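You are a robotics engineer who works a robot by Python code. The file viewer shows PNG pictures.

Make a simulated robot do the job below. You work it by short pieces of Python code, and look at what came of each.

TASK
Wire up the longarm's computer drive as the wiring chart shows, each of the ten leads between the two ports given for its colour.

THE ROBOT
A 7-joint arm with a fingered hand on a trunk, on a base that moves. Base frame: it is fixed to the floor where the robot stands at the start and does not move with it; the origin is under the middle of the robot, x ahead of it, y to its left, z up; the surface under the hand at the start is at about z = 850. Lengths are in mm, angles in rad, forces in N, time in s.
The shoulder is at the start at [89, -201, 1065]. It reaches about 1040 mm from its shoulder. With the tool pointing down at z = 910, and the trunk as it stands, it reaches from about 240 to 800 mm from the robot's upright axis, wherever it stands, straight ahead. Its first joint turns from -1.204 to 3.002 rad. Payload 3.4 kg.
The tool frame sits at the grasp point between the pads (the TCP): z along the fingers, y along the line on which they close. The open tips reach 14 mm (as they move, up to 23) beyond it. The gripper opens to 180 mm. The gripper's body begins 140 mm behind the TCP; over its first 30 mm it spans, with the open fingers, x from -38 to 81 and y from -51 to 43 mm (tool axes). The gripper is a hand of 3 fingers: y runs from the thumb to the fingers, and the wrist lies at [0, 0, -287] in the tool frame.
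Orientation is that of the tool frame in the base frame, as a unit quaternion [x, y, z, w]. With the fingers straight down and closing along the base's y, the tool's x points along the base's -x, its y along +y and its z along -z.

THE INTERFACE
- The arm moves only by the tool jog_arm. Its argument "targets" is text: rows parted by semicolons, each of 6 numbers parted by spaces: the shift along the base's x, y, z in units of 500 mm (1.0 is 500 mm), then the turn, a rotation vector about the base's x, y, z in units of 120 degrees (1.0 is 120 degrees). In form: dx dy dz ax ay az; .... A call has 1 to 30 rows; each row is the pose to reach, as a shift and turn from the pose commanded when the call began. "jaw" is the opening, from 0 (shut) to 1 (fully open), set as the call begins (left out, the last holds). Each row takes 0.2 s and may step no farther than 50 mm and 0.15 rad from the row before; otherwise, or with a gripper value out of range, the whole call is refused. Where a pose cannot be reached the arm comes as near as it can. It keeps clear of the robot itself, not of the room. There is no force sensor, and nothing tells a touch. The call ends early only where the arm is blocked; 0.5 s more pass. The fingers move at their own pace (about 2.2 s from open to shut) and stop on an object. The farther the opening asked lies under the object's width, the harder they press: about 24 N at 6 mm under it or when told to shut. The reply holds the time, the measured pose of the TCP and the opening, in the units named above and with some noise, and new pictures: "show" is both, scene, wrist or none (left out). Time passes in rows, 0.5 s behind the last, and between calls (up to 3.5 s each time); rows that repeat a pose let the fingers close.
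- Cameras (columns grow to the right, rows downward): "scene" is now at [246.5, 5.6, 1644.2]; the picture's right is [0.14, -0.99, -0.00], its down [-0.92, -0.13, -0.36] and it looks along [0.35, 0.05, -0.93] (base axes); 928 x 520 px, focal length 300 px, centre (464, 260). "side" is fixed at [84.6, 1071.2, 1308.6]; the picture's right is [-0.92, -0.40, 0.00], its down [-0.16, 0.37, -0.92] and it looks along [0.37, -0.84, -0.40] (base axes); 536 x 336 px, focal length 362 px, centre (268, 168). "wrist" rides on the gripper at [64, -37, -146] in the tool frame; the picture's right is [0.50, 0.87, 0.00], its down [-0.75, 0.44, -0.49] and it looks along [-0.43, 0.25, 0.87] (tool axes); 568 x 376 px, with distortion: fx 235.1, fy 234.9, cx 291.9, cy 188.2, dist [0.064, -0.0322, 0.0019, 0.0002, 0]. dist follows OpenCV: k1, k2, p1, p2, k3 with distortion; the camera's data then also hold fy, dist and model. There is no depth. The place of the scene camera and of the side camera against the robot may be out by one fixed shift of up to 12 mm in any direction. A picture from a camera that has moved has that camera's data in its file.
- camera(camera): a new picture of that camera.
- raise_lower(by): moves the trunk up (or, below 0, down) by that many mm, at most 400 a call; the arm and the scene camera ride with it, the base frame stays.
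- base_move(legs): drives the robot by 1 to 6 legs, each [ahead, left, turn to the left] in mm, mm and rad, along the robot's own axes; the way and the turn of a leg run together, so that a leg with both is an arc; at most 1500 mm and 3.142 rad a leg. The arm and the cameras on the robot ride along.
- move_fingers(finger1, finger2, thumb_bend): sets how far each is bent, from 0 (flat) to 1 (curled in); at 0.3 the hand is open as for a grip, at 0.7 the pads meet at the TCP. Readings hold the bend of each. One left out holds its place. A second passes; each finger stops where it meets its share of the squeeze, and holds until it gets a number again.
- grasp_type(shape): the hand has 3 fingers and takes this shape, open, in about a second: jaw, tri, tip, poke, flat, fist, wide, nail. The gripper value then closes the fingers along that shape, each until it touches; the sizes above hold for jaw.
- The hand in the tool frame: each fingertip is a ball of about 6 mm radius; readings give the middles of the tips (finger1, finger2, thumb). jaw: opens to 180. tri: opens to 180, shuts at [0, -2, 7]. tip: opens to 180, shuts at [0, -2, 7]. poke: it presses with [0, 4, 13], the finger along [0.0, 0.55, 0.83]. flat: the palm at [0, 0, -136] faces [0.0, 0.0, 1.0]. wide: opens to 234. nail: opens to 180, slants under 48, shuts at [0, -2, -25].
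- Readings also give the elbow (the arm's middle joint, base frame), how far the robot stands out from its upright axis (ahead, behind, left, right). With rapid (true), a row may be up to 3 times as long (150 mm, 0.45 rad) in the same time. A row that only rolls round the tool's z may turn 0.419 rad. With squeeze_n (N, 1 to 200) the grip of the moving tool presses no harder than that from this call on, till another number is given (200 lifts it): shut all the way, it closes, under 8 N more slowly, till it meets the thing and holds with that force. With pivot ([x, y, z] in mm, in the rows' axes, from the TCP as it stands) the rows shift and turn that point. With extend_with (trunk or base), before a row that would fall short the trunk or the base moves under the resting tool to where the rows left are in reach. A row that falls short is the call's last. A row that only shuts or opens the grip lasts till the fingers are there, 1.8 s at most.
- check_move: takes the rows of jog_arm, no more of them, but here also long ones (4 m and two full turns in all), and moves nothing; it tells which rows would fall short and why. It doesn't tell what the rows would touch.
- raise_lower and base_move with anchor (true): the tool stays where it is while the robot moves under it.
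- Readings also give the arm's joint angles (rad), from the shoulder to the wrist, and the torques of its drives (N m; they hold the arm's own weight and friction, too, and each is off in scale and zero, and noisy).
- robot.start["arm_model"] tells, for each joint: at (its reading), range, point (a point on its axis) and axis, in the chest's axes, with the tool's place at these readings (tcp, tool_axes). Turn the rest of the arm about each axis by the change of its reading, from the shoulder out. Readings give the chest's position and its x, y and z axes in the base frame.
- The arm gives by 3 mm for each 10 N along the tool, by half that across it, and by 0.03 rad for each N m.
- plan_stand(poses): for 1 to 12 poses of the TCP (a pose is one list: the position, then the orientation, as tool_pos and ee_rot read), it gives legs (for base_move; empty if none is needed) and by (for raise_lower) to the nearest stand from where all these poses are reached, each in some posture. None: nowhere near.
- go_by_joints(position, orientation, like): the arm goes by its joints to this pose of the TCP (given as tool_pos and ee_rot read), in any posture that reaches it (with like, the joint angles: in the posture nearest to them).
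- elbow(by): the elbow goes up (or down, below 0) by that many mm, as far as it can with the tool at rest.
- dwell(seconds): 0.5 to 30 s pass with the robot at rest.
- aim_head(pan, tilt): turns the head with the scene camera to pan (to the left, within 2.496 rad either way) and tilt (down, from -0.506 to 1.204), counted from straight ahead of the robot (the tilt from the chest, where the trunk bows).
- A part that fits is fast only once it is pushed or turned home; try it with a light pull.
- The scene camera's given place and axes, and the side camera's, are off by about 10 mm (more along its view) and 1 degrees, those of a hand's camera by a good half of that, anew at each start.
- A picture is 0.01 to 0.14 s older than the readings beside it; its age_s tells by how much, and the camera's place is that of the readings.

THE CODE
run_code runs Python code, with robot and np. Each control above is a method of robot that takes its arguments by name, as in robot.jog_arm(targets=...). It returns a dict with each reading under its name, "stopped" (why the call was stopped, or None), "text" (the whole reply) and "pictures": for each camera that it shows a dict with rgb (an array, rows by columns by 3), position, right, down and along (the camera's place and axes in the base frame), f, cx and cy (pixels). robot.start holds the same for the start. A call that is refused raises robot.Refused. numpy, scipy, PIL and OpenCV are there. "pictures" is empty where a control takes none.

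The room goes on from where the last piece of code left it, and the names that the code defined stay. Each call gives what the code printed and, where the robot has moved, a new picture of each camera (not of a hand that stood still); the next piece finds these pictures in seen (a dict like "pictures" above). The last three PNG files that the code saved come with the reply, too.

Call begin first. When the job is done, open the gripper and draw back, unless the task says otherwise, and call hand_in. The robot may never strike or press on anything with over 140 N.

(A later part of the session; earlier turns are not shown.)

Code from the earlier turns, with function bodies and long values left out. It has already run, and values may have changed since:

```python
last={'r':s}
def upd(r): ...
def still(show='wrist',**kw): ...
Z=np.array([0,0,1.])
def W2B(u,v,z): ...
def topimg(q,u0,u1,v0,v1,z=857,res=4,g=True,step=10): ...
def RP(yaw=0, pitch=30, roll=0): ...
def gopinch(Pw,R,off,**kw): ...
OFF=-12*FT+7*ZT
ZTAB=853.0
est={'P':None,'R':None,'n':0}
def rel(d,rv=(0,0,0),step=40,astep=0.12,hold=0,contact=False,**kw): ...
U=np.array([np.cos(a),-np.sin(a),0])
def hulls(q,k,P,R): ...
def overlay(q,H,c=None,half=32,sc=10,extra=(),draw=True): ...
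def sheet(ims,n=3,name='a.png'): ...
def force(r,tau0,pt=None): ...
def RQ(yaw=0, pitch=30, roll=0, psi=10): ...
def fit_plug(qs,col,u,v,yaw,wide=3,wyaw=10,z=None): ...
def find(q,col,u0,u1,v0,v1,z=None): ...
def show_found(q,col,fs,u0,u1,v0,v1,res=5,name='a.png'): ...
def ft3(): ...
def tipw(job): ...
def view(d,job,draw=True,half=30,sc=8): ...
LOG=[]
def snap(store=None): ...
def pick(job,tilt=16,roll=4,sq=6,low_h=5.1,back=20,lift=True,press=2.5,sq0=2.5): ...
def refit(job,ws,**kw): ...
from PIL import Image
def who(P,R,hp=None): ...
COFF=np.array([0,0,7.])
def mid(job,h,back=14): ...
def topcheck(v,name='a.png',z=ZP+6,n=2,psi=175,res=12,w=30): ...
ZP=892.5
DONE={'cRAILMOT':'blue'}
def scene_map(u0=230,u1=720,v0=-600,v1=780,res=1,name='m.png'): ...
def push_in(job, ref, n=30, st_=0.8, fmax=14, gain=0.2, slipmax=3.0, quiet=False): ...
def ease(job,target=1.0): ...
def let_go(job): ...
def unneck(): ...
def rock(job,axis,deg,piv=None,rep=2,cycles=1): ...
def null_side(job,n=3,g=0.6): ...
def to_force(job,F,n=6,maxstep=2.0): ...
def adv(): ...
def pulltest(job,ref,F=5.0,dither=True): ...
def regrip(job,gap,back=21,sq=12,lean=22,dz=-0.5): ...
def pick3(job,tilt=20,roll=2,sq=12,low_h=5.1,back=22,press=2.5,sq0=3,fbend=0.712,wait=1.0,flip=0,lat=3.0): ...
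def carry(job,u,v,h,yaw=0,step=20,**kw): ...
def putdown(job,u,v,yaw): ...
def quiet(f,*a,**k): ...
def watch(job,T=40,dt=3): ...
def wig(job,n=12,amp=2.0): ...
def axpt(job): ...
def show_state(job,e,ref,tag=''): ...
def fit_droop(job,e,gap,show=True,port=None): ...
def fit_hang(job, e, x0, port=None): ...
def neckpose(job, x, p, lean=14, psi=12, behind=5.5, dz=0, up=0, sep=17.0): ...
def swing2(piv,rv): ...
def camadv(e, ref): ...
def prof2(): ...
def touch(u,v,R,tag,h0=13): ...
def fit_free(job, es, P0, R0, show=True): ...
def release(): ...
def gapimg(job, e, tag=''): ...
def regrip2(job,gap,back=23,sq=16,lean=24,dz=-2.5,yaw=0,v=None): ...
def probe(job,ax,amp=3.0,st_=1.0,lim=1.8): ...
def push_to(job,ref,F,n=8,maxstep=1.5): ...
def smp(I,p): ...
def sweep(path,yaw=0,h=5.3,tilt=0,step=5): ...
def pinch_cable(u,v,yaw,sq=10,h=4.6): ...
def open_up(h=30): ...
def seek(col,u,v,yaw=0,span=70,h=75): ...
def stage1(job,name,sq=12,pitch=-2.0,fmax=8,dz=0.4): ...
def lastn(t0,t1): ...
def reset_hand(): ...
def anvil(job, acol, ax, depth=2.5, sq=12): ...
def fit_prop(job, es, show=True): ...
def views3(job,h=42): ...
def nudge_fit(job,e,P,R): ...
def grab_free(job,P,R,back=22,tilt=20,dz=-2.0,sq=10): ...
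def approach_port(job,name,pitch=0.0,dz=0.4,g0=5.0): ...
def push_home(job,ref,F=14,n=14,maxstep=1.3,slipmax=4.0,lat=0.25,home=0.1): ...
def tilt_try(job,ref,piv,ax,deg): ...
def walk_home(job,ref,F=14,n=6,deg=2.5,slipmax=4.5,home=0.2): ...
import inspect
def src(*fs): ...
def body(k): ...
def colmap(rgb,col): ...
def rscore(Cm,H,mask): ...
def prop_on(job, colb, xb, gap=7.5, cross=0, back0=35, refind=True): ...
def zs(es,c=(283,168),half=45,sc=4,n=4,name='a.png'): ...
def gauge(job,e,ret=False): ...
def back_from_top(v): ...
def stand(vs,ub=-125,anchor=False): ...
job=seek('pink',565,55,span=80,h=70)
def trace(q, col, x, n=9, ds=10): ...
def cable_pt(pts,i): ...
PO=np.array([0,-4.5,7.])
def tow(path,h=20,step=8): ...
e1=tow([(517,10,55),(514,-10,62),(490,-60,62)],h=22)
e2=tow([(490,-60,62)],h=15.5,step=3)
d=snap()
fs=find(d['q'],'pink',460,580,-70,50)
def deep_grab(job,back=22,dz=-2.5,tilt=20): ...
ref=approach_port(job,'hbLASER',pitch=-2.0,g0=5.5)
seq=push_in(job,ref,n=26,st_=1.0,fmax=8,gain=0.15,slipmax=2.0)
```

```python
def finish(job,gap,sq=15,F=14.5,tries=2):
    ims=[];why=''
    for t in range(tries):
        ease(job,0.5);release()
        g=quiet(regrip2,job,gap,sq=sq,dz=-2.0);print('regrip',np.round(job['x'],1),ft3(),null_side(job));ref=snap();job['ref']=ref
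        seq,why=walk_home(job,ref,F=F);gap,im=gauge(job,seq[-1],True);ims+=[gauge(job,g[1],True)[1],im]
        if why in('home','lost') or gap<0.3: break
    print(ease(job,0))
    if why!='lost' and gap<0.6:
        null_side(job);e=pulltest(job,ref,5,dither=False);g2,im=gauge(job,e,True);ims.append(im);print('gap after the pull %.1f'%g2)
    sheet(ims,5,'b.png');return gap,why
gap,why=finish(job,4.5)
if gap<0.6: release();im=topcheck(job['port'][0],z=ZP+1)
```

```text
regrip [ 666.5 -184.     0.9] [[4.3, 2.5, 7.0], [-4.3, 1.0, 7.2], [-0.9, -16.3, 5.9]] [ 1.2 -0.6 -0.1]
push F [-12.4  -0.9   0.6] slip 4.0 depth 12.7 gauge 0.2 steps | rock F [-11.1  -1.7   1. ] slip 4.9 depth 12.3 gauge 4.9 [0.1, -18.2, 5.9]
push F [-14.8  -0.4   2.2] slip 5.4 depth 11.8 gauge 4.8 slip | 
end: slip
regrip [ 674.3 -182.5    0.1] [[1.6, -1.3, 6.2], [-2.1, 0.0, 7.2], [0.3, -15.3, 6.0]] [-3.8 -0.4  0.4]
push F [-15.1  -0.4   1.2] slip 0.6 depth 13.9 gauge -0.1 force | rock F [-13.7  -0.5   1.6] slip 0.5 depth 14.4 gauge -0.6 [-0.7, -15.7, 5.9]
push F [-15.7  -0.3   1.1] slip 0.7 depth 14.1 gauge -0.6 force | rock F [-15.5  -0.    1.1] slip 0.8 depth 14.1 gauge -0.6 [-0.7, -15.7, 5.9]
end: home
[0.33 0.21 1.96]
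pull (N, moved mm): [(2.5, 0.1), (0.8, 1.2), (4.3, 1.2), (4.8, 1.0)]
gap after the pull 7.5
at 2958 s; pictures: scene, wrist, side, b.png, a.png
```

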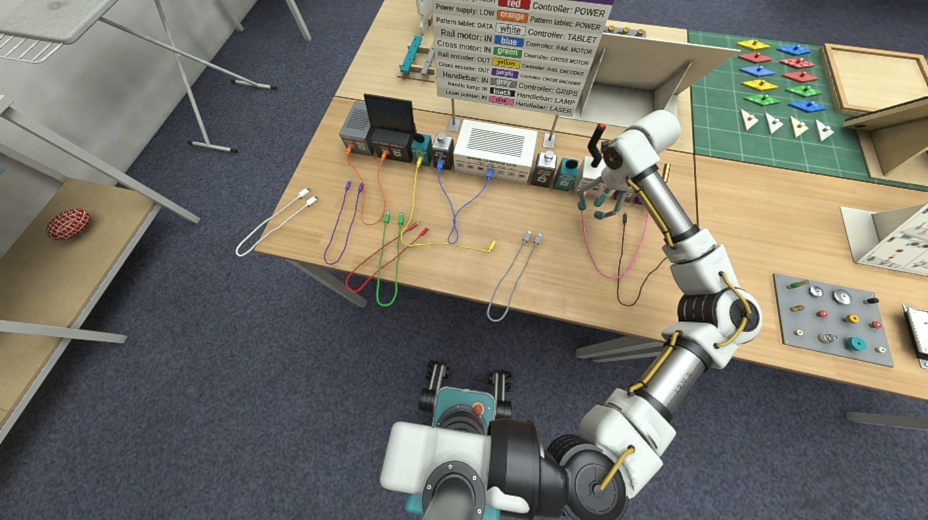

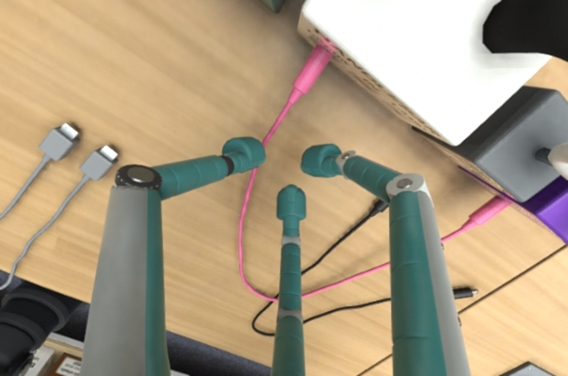

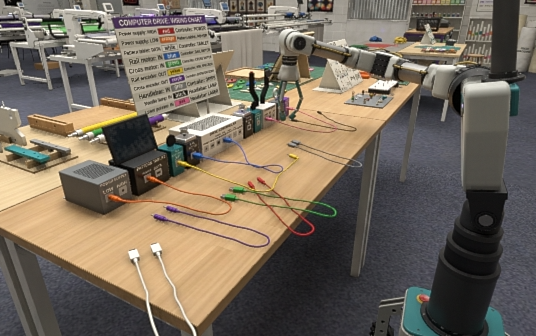

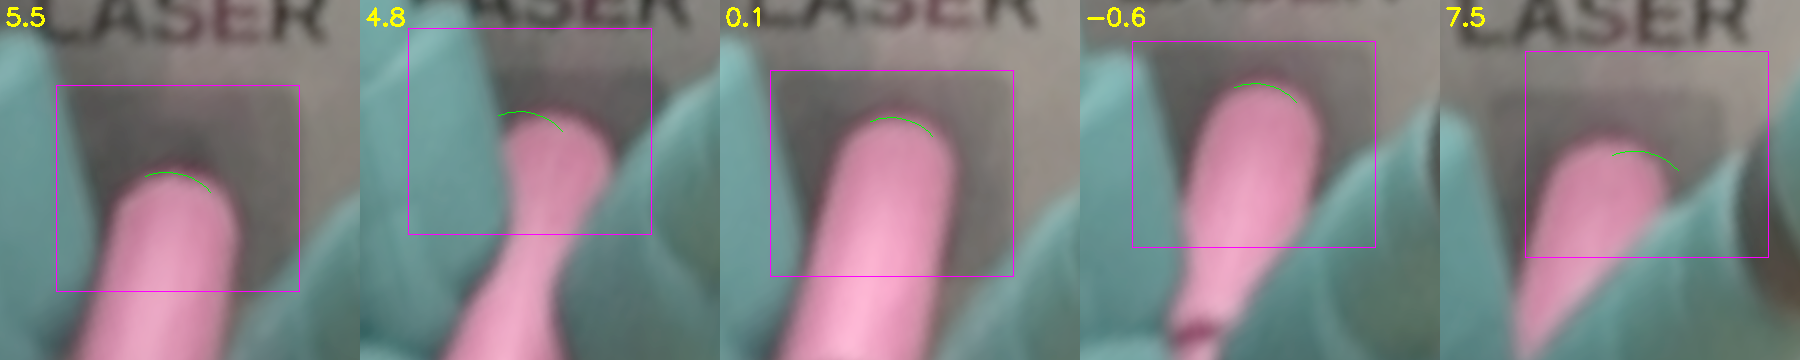

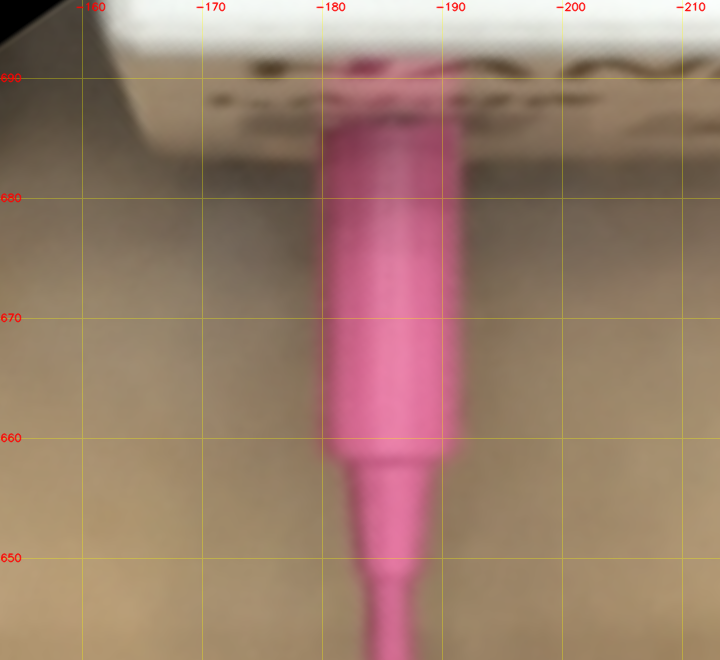

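```python
DONE['hbLASER']='pink'
GSRC=inspect.getsource(gauge)
GSRC=GSRC.replace("    zc=10.3+0.2*F;","    wh=-270<pv<-165 or -10<pv<235;dL=np.gradient(ls[...,0],axis=0)*(-1 if wh else 1);Gy=np.maximum(Gy+3*np.minimum(dL,0),0)\n    zc=10.3+0.17*F;").replace("int((hh-zc-2.6)*res),int((hh-zc+2.6)*res)","int((hh-zc-2.6)*res),int((hh-zc+3.2)*res)").replace("int((hw+9.3)*res),int((hw+15.5)*res)","int((hw+9.3)*res),int((hw+14.5)*res)")
exec(GSRC)
print([gauge(job,e) for e in LOG[-12:-2]])
back_from_top(-184)
stand(-380)
scene_map(res=1.2)
job=seek('black',625,-327,span=50,h=70)
```

```text
[np.float64(-0.1), np.float64(-0.6), np.float64(-0.4), np.float64(-0.6), np.float64(-0.6), np.float64(-0.3), np.float64(-0.1), np.float64(0.4), np.float64(0.7), np.float64(0.6)]
base at [-142.3, -160.4, -0.009] tool [ 538. -388.  966.]
black [ 626.67 -322.72   -0.5 ] 0.63
at 2975 s; pictures: scene, wrist, side, m.png, b.png
```

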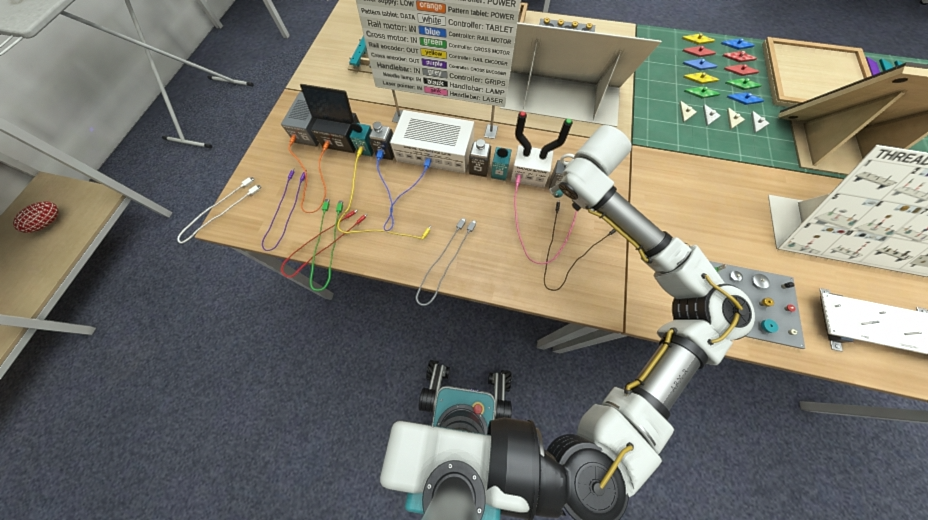

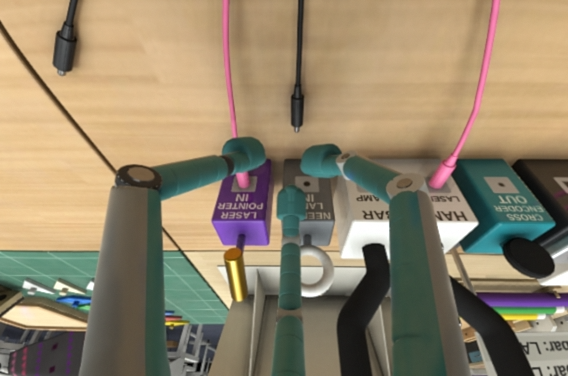

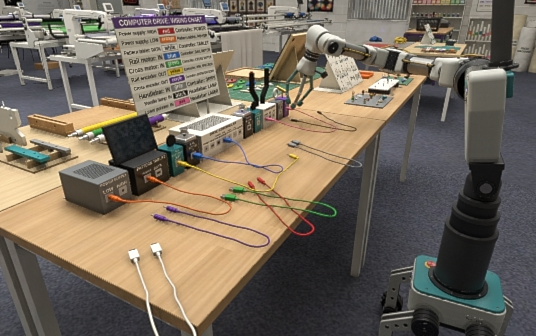

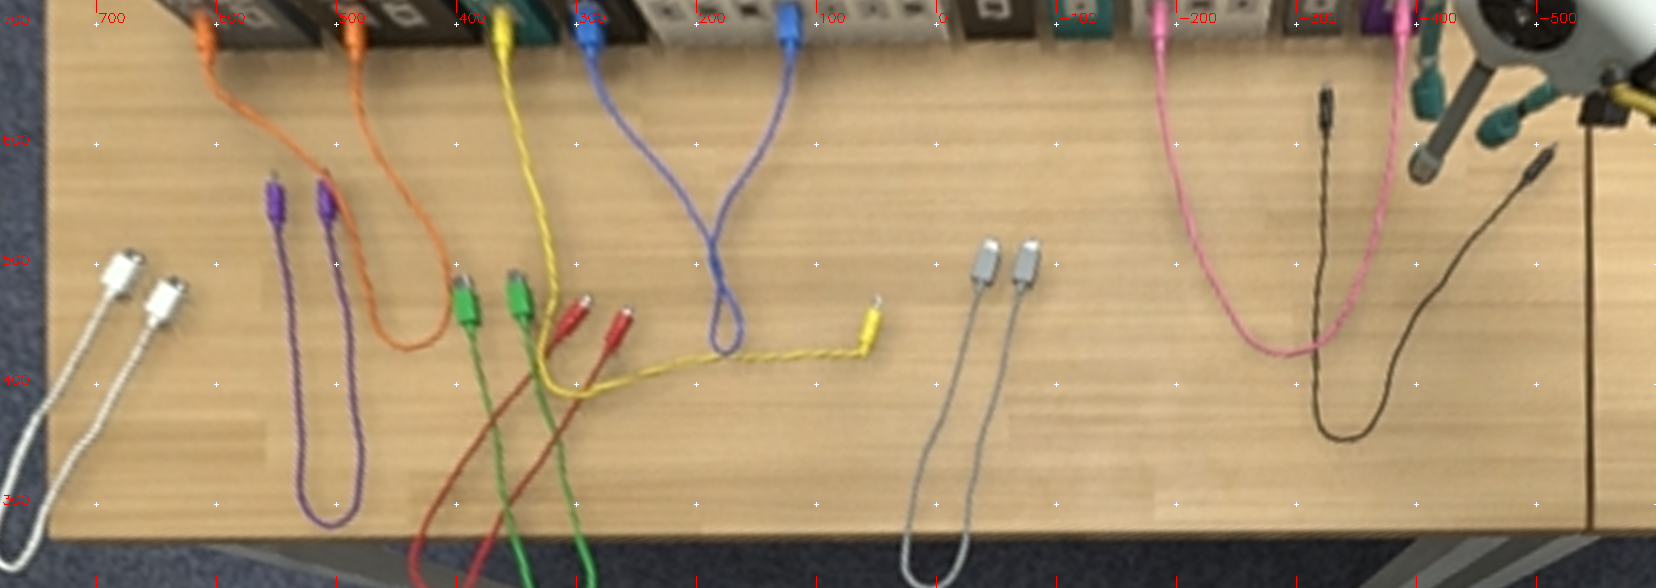

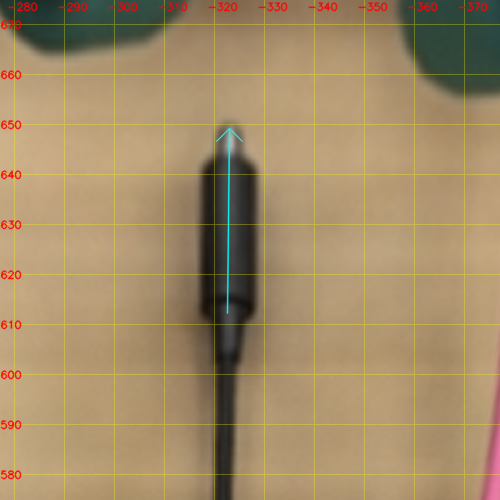

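```python
jobk=job
gopinch(W2B(540,-300,950),RQ(0,10,0,0),COFF,step=30)
stand(-260)
job=seek('grey',500,-75,span=30,h=60)
gopinch(mid(job,50,19),RQ(job['x'][2],23,0,0),COFF,step=35)
ds=pick(job,tilt=23,roll=0,sq=20,back=19,press=1.0,sq0=3)
refit(job,[ds[-1]['w'],snap()['w']]);job['ref0']=ds[-1]
sheet([view(x,job) for x in (ds[0],ds[1],ds[-2],ds[-1])],4)
```

```text
base at [-129.6, -50.6, -0.002] tool [ 539. -183.  958.]
grey [498.57 -72.78 -15.08] 0.87
preset [[8.5, 4.2, 6.4], [-8.2, 4.0, 7.0], [0.8, -27.3, 6.4]]
fit [498.07 -72.41 -15.33] 0.78
fit [498.11 -72.17 -14.62] 0.69
fit [497.91 -71.64 -15.15] 0.65
shut [[4.1, 4.2, 6.8], [-5.1, 2.8, 7.2], [0.2, -23.5, 7.9]] 17.4
hand fit: shift [-0.35  0.02  0.03] yaw,pitch,roll [ 0.4  -0.31  0.  ] score 7.32 0.51
[[-22.62  13.33   1.69]
 [-14.01  11.89   4.96]
 [-18.71 -14.39   2.22]]
pressed [[5.1, 3.6, 7.4], [-5.1, 2.8, 7.2], [0.2, -23.5, 7.9]] [0.04 0.09 2.11] [-0.36  0.53  1.  ]
squeezed [[3.7, 3.2, 6.2], [-3.5, 3.0, 7.0], [0.6, -21.1, 6.3]] [0.48 1.44 0.95]
lifted [[3.7, 3.2, 6.2], [-3.5, 3.0, 7.0], [0.6, -21.1, 6.3]] [0.61 1.37 0.94]
hand fit: shift [ 0.53  1.13 -0.01] yaw,pitch,roll [ 0.45 -1.11  1.2 ] score 7.39 0.52
in hand [-16.66  -8.01  17.18] [-0.91  0.01  0.41] tips on plug [[-22.9, 11.5, 1.4], [-16.1, 11.3, 3.6], [-20.4, -12.8, 3.0]]
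at 3006 s; pictures: scene, wrist, side, b.png, a.png
```

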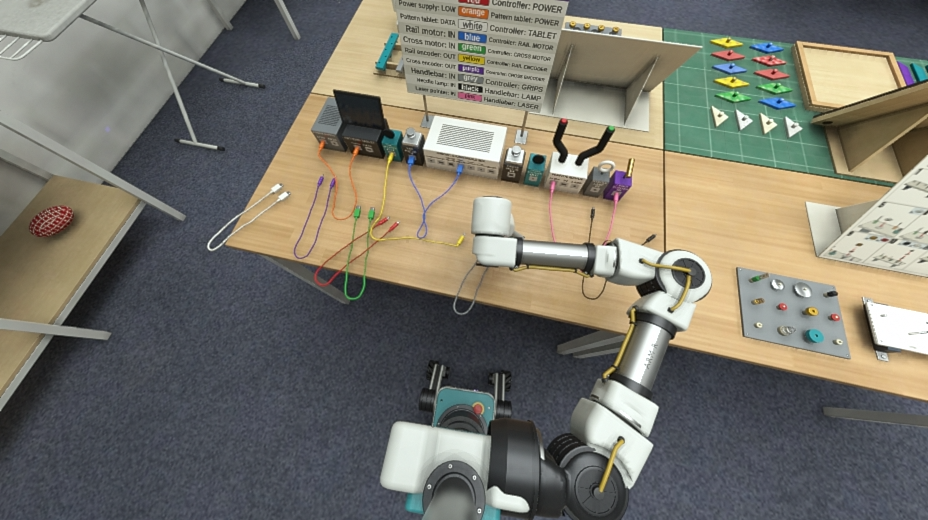

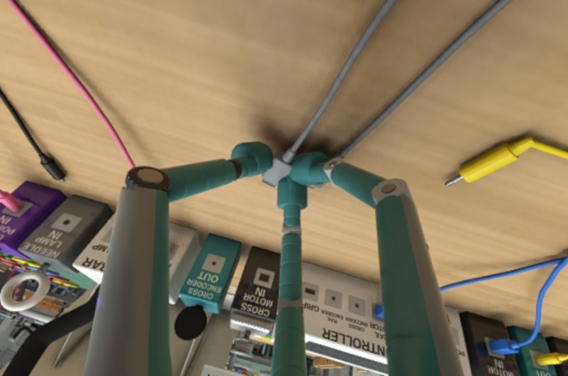

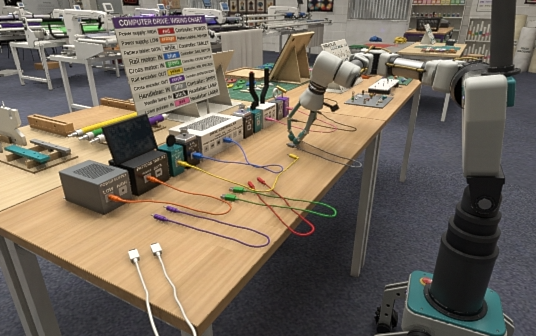

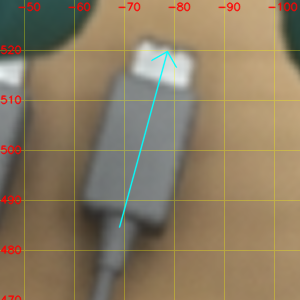

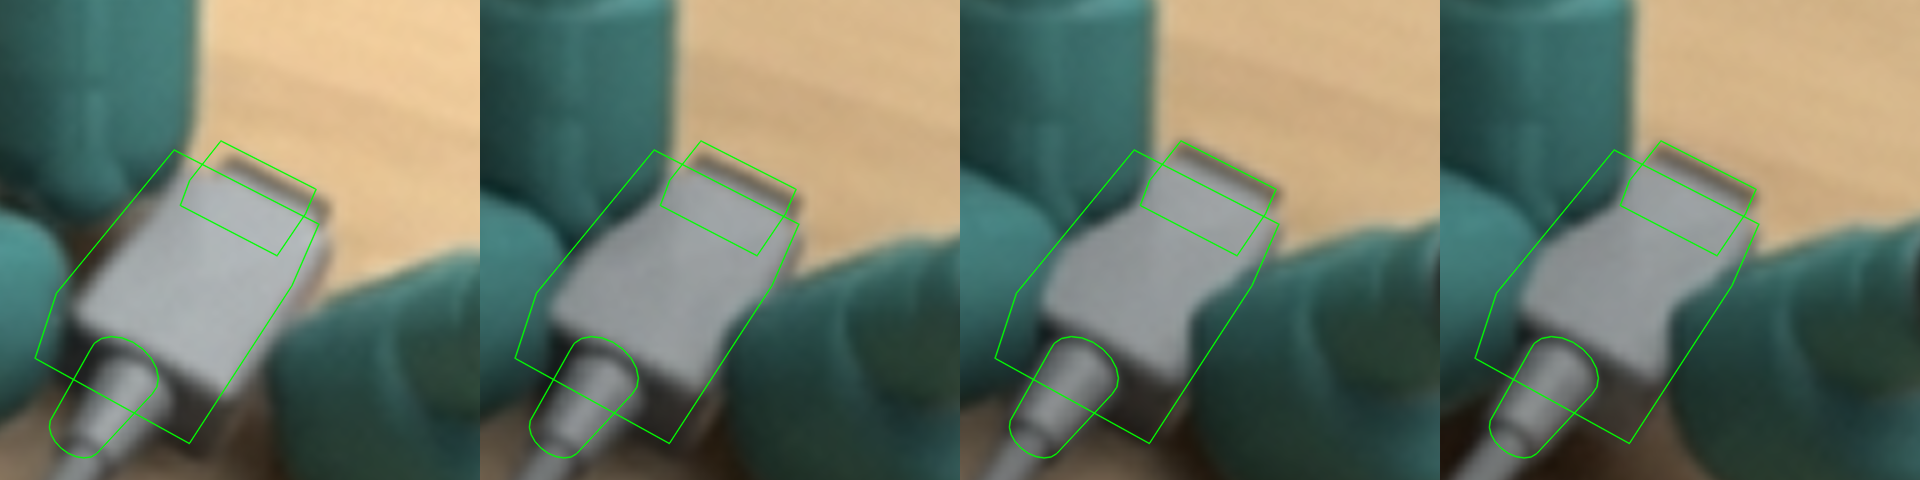

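```python
carry(job,540,-95,45,yaw=-25,step=10)
carry(job,560,-200,60,yaw=-45,step=12)
carry(job,572,-298,40,yaw=-55,step=12)
putdown(job,560,-280,-55)
jobg=job
gopinch(W2B(580,-300,ZTAB+65),RP(0,10),OFF);d=snap()
xk=fit_plug([d['q']],'black',*jobk['x'])[0];xg=fit_plug([d['q']],'grey',*jobg['x'],wide=5)[0];pts=trace(d['q'],'black',xk);print(xk,xg,np.round(pts))
Image.fromarray(topimg(d['q'],500,660,-380,-200,z=ZTAB+4,res=4)).save('b.png')
```

```text
at [540. -95. 898.] held 0.51 [0.04 0.06 0.99]
at [ 560. -200.  913.] held 0.49 [0.06 0.   0.99]
at [ 572. -298.  893.] held 0.49 [ 0.1  -0.07  0.99]
fit [ 561.74 -275.98  -44.11] 0.66
[ 625.37 -322.31   -0.65] [ 561.57 -277.03  -43.04] [[ 602. -322.]
 [ 592. -322.]
 [ 582. -322.]
 [ 572. -321.]
 [ 562. -321.]
 [ 552. -321.]
 [ 542. -321.]
 [ 532. -321.]
 [ 522. -321.]
 [ 512. -321.]]
at 3022 s; pictures: scene, wrist, side, b.png
```

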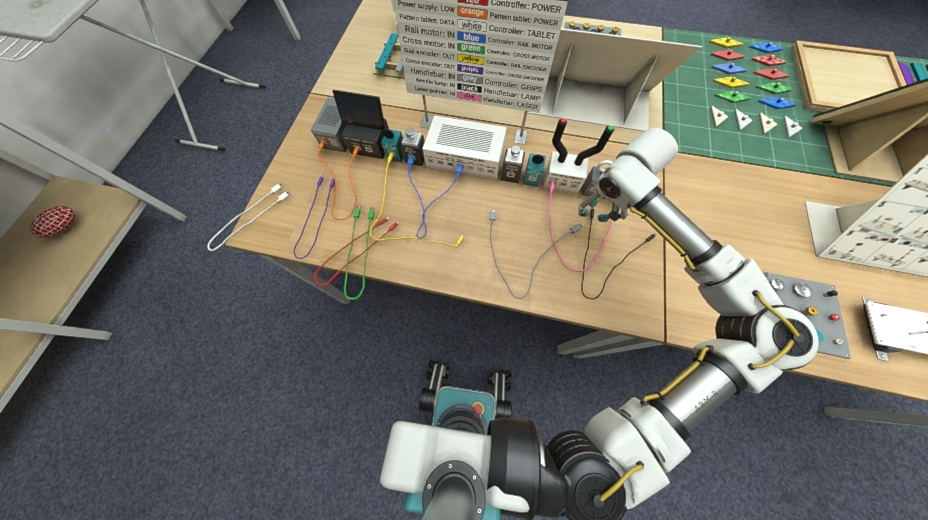

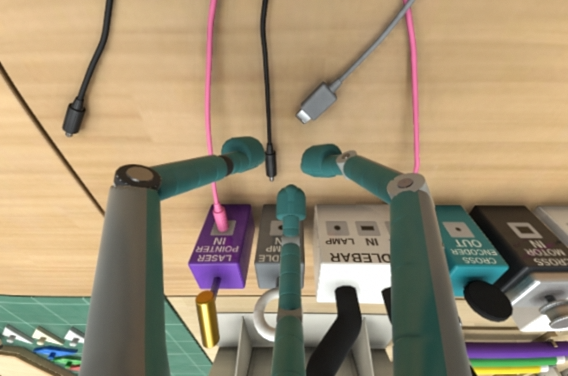

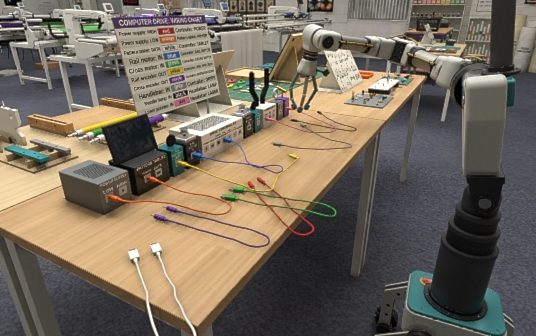

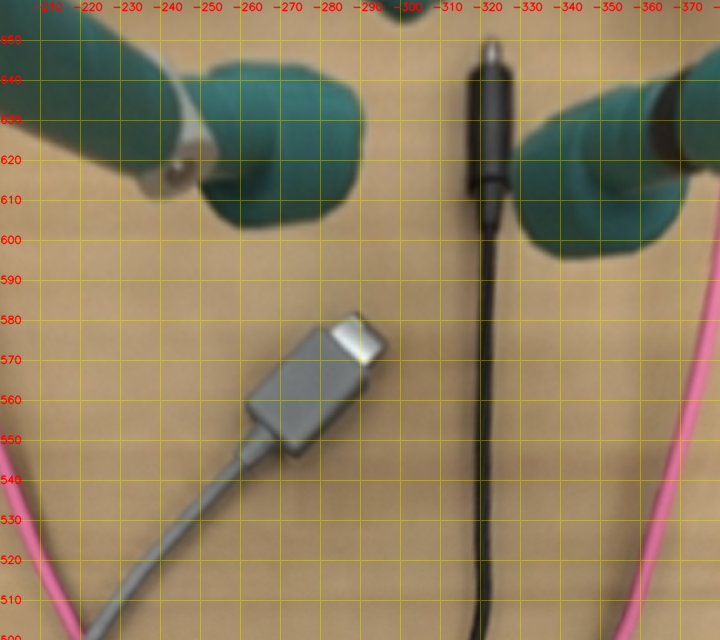

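```python
def lay_over(job,xb,yaw,beyond=21,hb=8.7,run=52,h0=62):
    d=np.array([np.cos(np.radians(yaw)),np.sin(np.radians(yaw))]);pf=np.array(xb[:2])-beyond*d;es=[]
    es.append(tow([(*(pf+run*d),yaw)],h=h0,step=12))
    for s_,h in((run,50),(run*.75,42),(run*.45,33),(run*.2,25),(0,hb+12)): e=tow([(*(pf+s_*d),yaw)],h=h,step=6)
    es.append(e);es.append(tow([(*pf,yaw)],h=hb+6,step=3));open_up(25)
    x0=np.r_[pf+(40+10+job['k']['L']/2)*d,yaw];job['x']=x0
    gopinch(mid(job,45,14),RQ(np.clip(yaw,-150,100),15,0,0),np.array([-3,-6,7.]),step=30);e=snap();es.append(e)
    x,PR,s=fit_plug([e['q']],job['col'],*x0,wide=14,wyaw=30,z=ZTAB+8.5);print('lies at',np.round(x,1),round(s,2));job['x']=x
    zs(es,half=80,sc=3,n=4,name='b.png');return s
job=jobk;job['x']=xk;job.pop('port',None)
es=pinch_cable(*cable_pt(pts,4))
tow([(562,-321,0)],h=40);tow([(565,-315,5)],h=62)
s=lay_over(job,xg,25)
```

```text
[[2.8, 2.0, 8.2], [-2.9, 1.4, 7.2], [0.7, -8.6, 7.7]]
[[2.8, 2.0, 8.2], [-2.9, 1.4, 7.2], [0.7, -8.6, 7.7]]
lies at [ 599.6 -266.1   27.7] 0.43
at 3050 s; pictures: scene, wrist, side, b.png
```

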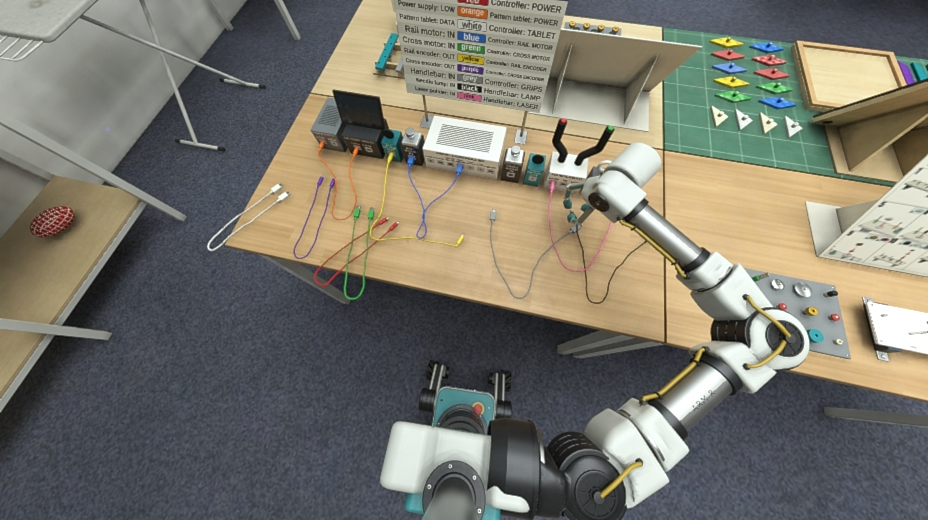

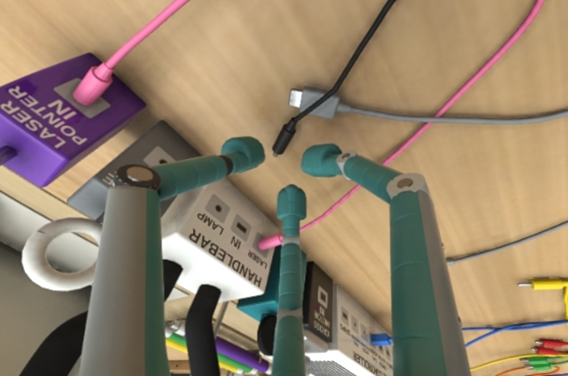

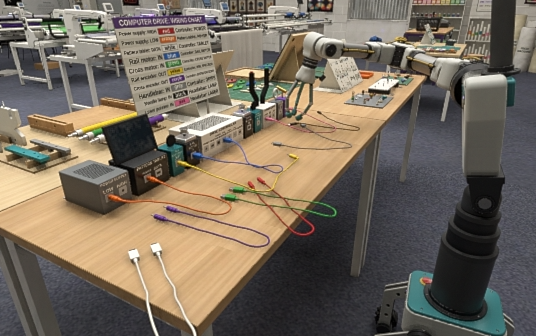

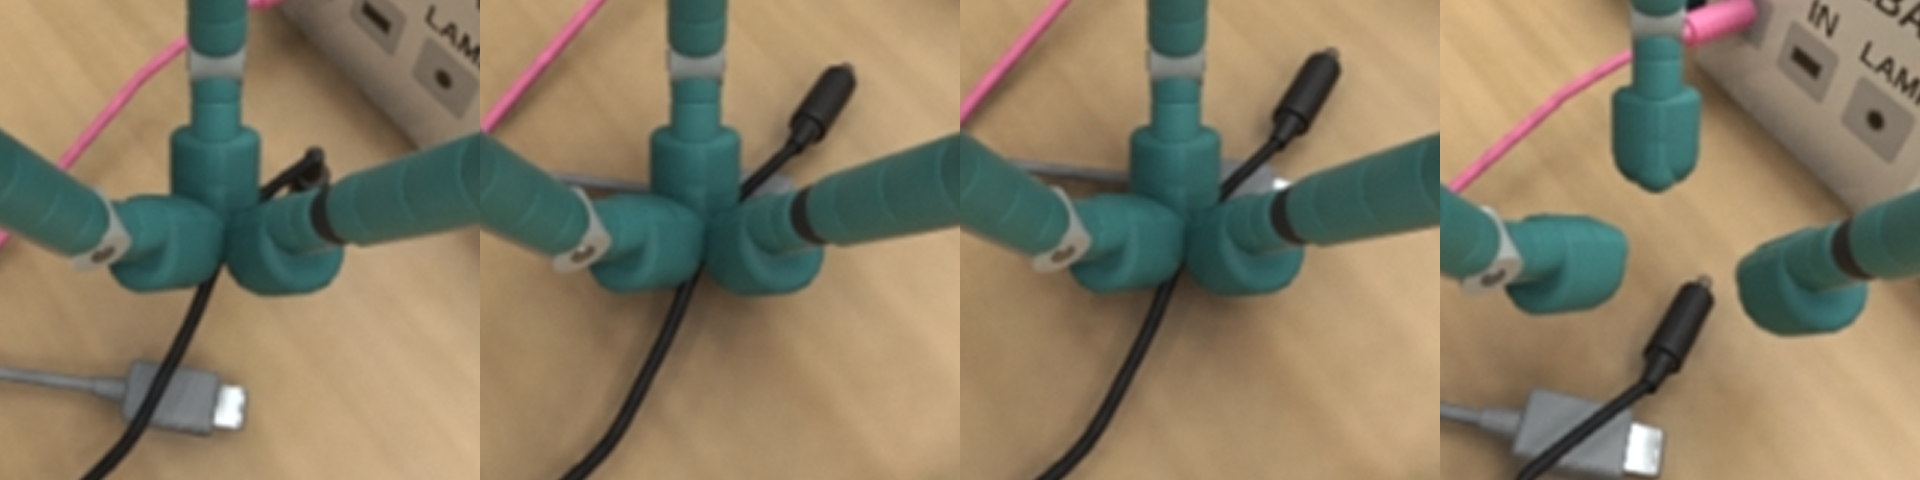

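```python
deep_grab(job)
```

```text
front [ 613.1 -259.2  858.5] pitch -11.2 yaw 29.3 score 5.54; axis at the grip 9.8 over the table
nudge [ 0.6 -0.3]
nudge [0.3 0.5]
3 N [[3.8, 1.9, 8.5], [-4.6, 2.5, 8.3], [0.3, -19.2, 6.7]]
10 N [[3.8, 1.9, 8.5], [-3.7, 1.6, 8.5], [0.0, -17.0, 6.3]] [-0.   0.1 -0.1]
hand fit: shift [0.33 0.51 0.17] yaw,pitch,roll [-2.33 -0.53  0.  ] score 5.31 0.40
in hand [-22.32  -7.86  12.33] [-0.94 -0.04  0.35] tips on plug [[-26.2, 8.7, -5.6], [-19.2, 8.7, -2.9], [-22.6, -10.1, -2.2]]
at 3072 s; pictures: scene, wrist, side, a.png
```

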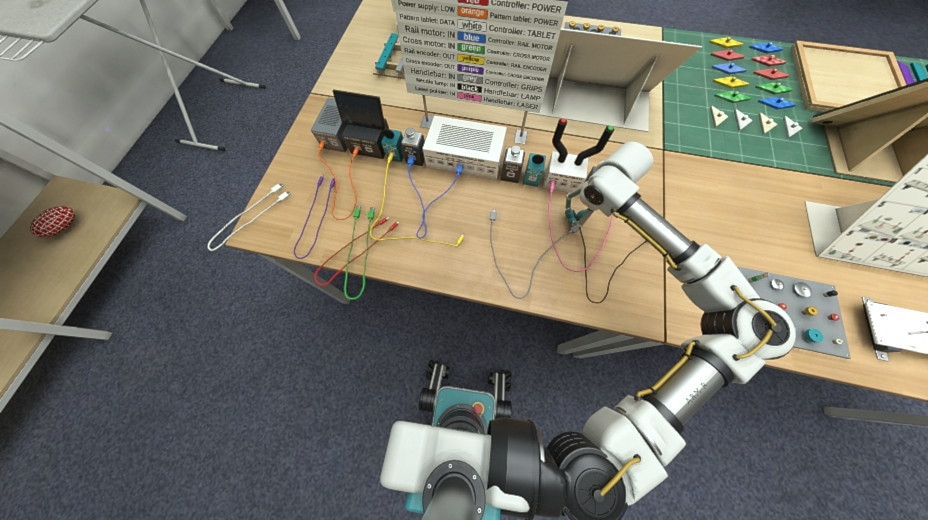

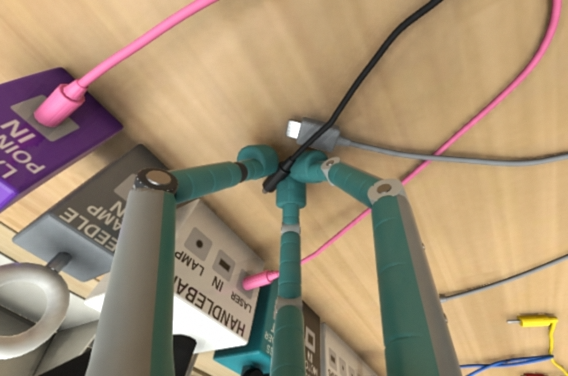

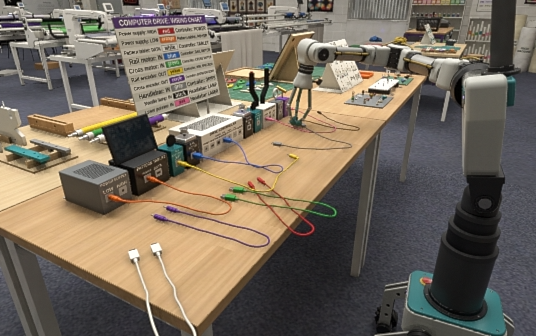

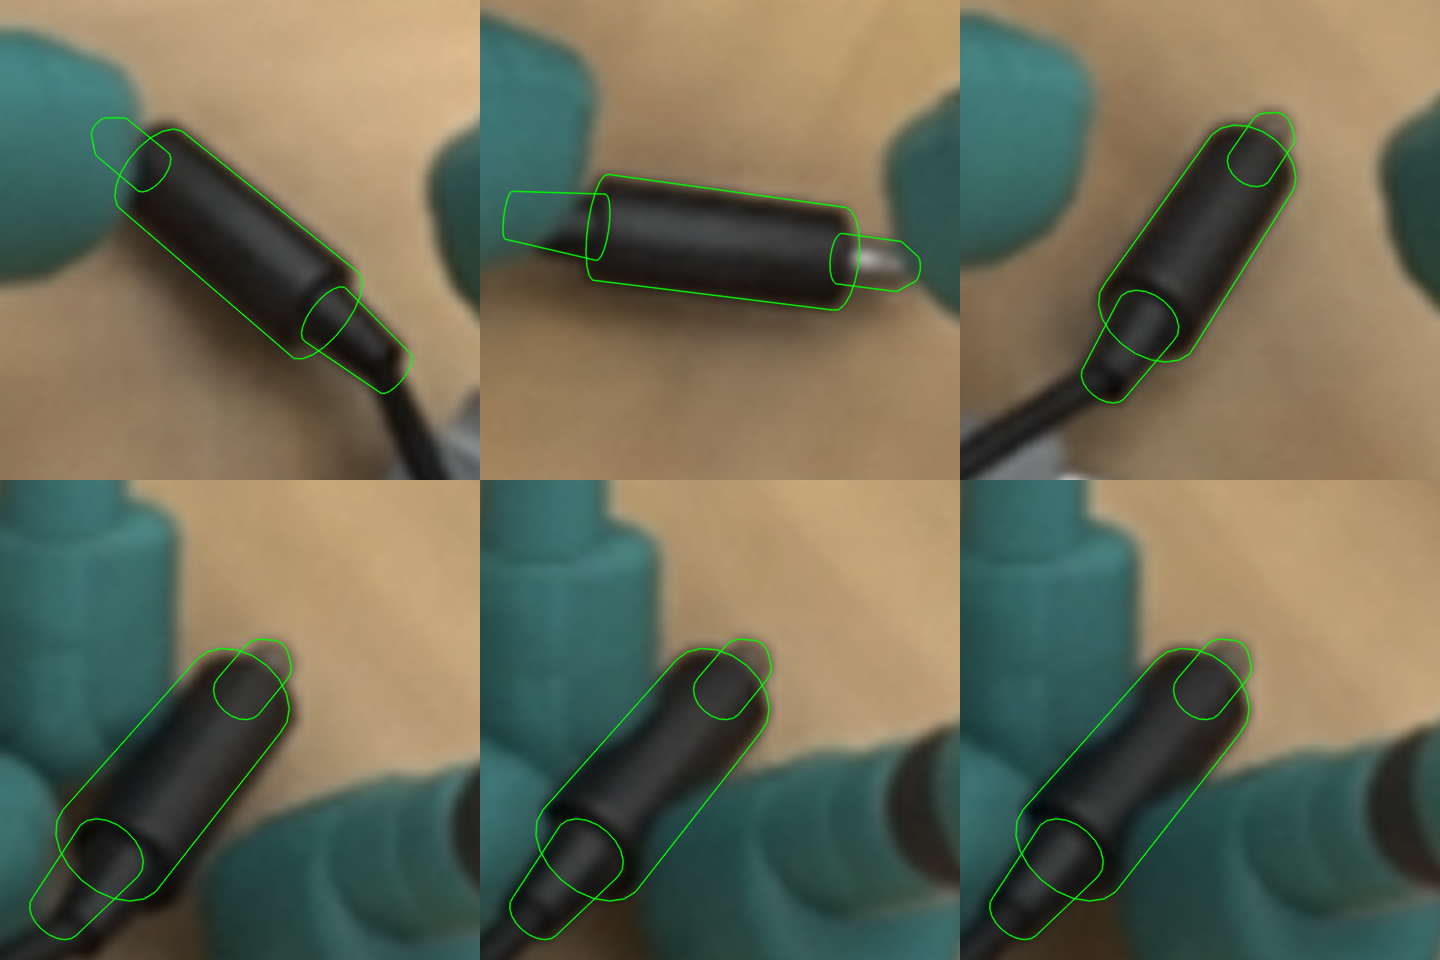

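```python
carry(job,625,-252,36,yaw=15,step=8)
ref=approach_port(job,'hbLAMP',pitch=-2.0,g0=5.5)
print(job['port'],tipw(job))
seq=push_in(job,ref,n=26,st_=1.0,fmax=8,gain=0.15,slipmax=2.0)
print('gauge',gauge(job,seq[-1]),ft3())
sheet([view(ref,job)]+[view(e,job,draw=False) for e in [seq[min(2,len(seq)-1)],seq[len(seq)//2],seq[-1]]],4)
Image.fromarray(gauge(job,seq[-1],True)[1]).save('b.png')
```

```text
at [ 625. -252.  889.] held 0.35 [-0.08  0.42  0.94]
at [ 647. -250.  892.] held 0.45 [-0.12  0.65  0.82]
18 hole [-248.68  892.5     0.99]
11 hole [-249.46  892.2     0.98]
hand fit: shift [ 0.7  -0.19  0.09] yaw,pitch,roll [-0.93 -0.52  0.  ] score 4.37 0.38
in hand [-21.86  -7.57  12.66] [-0.93 -0.06  0.36] tips on plug [[-25.9, 8.0, -5.3], [-18.9, 8.1, -2.6], [-22.1, -10.7, -1.9]]
(np.float64(-249.06949400484558), np.float64(892.3514349689085)) [ 680.94 -248.91  892.73]
cmd -4.6 depth -4.5 slip 0.0 (1.00) F [ 0.2 -0.2 -0.4] v,z [0.2 0.4]
cmd -3.6 depth -3.6 slip 0.0 (1.00) F [ 0. -0.  0.] v,z [0.2 0.4]
cmd -2.6 depth -2.5 slip 0.0 (0.99) F [ 0.2 -0.1 -0.4] v,z [0.2 0.4]
cmd -1.6 depth -1.5 slip 0.0 (0.99) F [ 0.1 -0.1 -0.3] v,z [0.2 0.4]
cmd -0.6 depth -0.6 slip 0.0 (0.99) F [ 0.  -0.1 -0.1] v,z [0.2 0.4]
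cmd 0.4 depth 0.6 slip 0.0 (0.99) F [ 0.4 -0.2 -0.8] v,z [0.2 0.4]
cmd 1.4 depth 1.0 slip 0.1 (0.98) F [-1.  -0.3 -0.2] v,z [0.2 0.4]
cmd 2.4 depth 1.7 slip 0.1 (0.97) F [-1.7 -0.3 -0.8] v,z [0.2 0.4]
cmd 3.4 depth 2.2 slip 0.2 (0.98) F [-2.9 -0.2  0.1] v,z [0.2 0.3]
cmd 4.4 depth 2.9 slip 0.3 (0.97) F [-3.7 -0.3 -0.5] v,z [0.2 0.3]
cmd 5.4 depth 3.2 slip 0.5 (0.97) F [-5.1 -0.3  0.2] v,z [0.2 0.3]
cmd 6.4 depth 4.0 slip 0.7 (0.96) F [-5.1 -0.4 -0.8] v,z [0.2 0.3]
cmd 7.4 depth 4.0 slip 0.9 (0.95) F [-7.3 -0.3  0.3] v,z [0.2 0.3]
cmd 8.4 depth 4.7 slip 1.0 (0.94) F [-8.  -0.5 -0.5] v,z [0.2 0.3]
end: force peak 8.0 depth 4.7
gauge 4.5 [[4.7, 2.0, 8.0], [-2.9, 2.3, 6.9], [0.0, -17.0, 6.3]]
at 3089 s; pictures: scene, wrist, side, a.png, b.png
```

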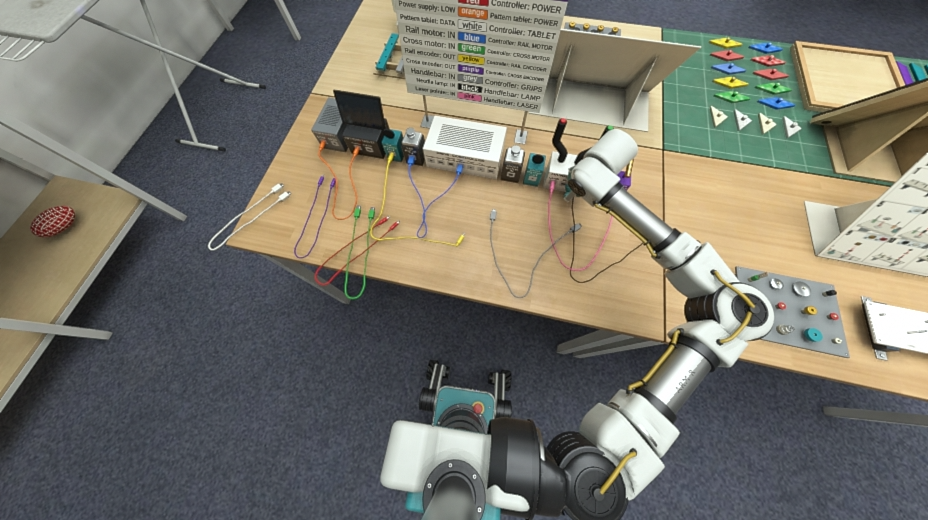

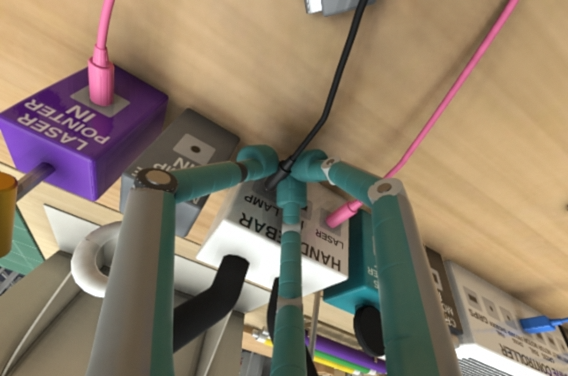

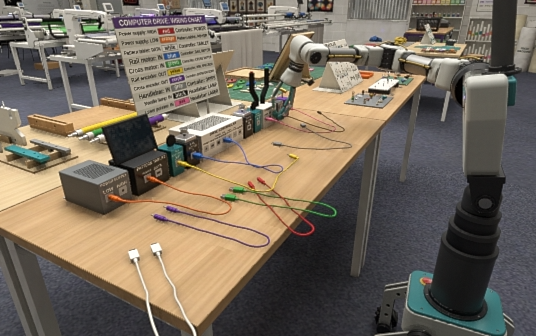

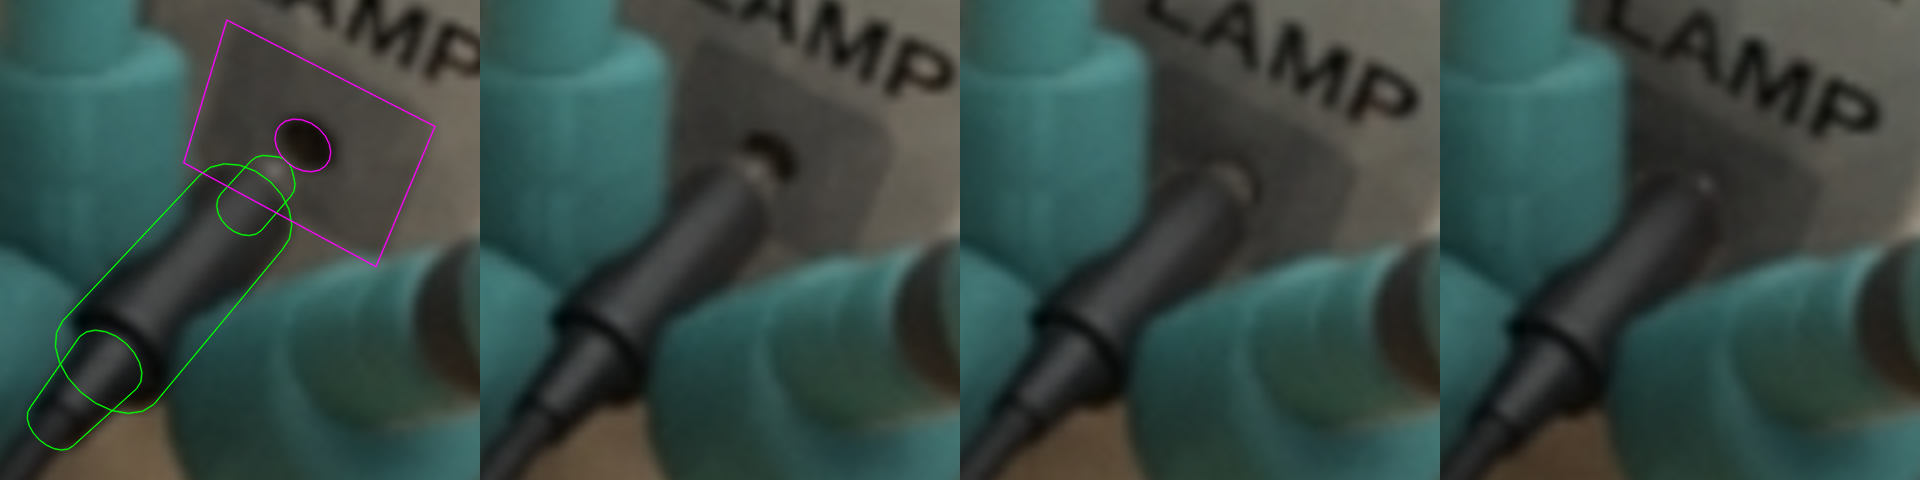

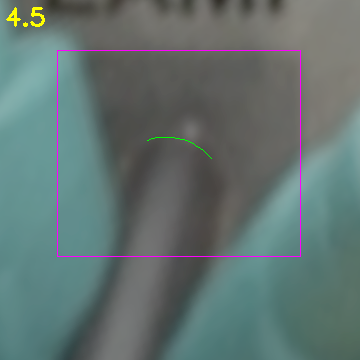

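```python
print(ease(job,1.5));still('none',jaw=0,squeeze_n=14);upd(robot.dwell(seconds=0.5));print(ft3(),null_side(job));e=snap();show_state(job,e,ref)
seq,why=walk_home(job,ref)
f=force(last['r'],job['tau0']);print(who(est['P']+U*0.3*f[0],est['R']))
sheet([gauge(job,x,True)[1] for x in [e,seq[len(seq)//2],seq[-1]]],3)
```

```text
[-1.13 -0.29 -1.52]
[[4.2, 2.1, 7.2], [-2.9, 2.3, 6.9], [0.0, -17.0, 6.3]] [-0.7 -0.4  0.3]
 F [-0.1 -0.3  0. ] slip 0.1 depth 4.6 [[4.2, 2.1, 7.2], [-2.9, 2.3, 6.9], [0.0, -17.0, 6.3]]
push F [-10.9  -1.4  -0.3] slip 2.5 depth 8.2 gauge 6.0 clearance | 
end: clearance
(30, 1.2, array([  -7., -225.,  936.]), 29.5)
at 3100 s; pictures: scene, wrist, side, a.png
```

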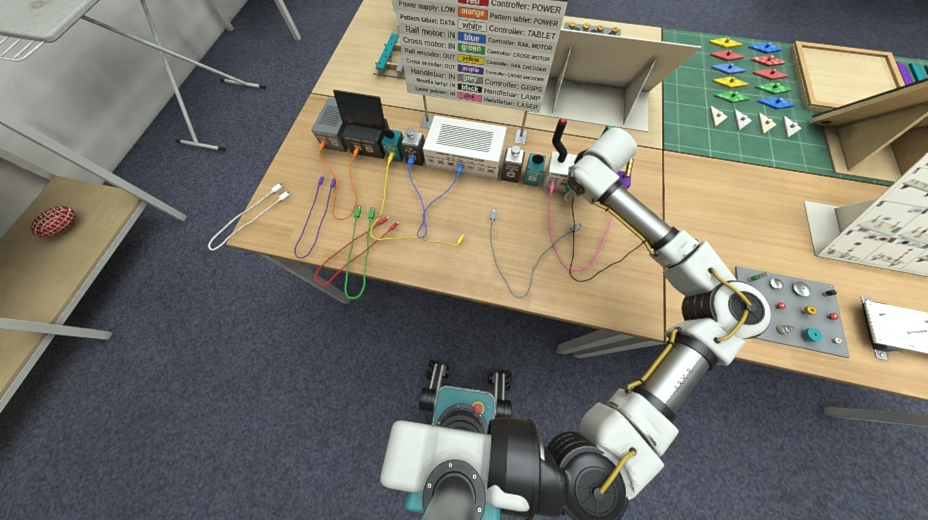

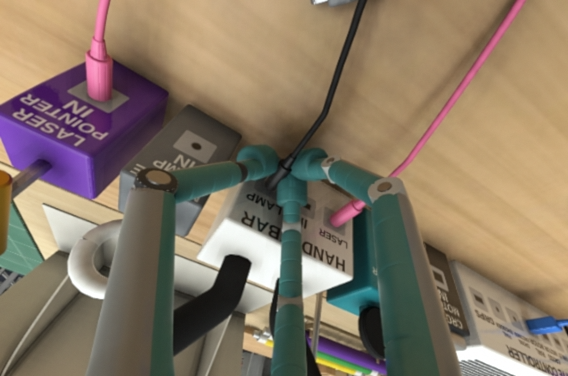

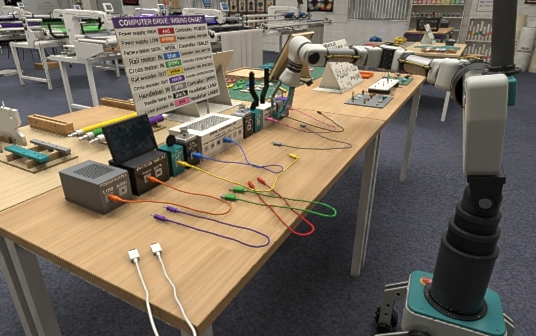

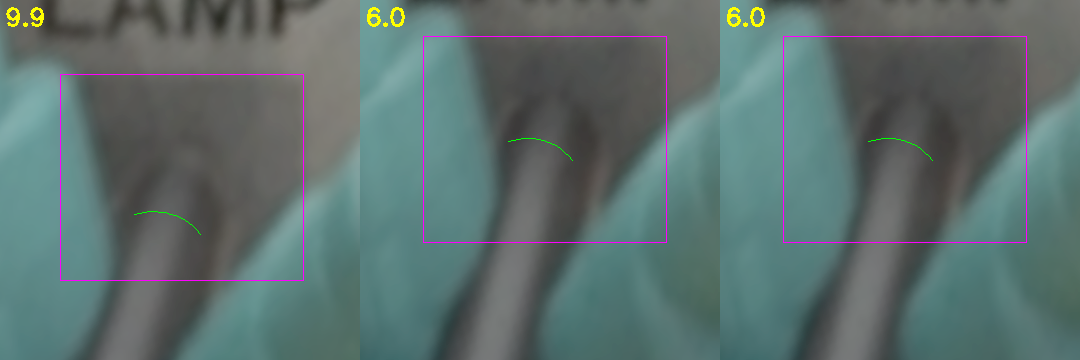

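```python
print(ease(job,0.5));release();im=topcheck(job['port'][0],z=ZP+1,name=None)
Image.fromarray((255*(im/255.)**0.7).astype(np.uint8)).save('a.png')
```

```text
[-0.08 -1.2  -0.12]
at 3114 s; pictures: scene, wrist, side, a.png
```

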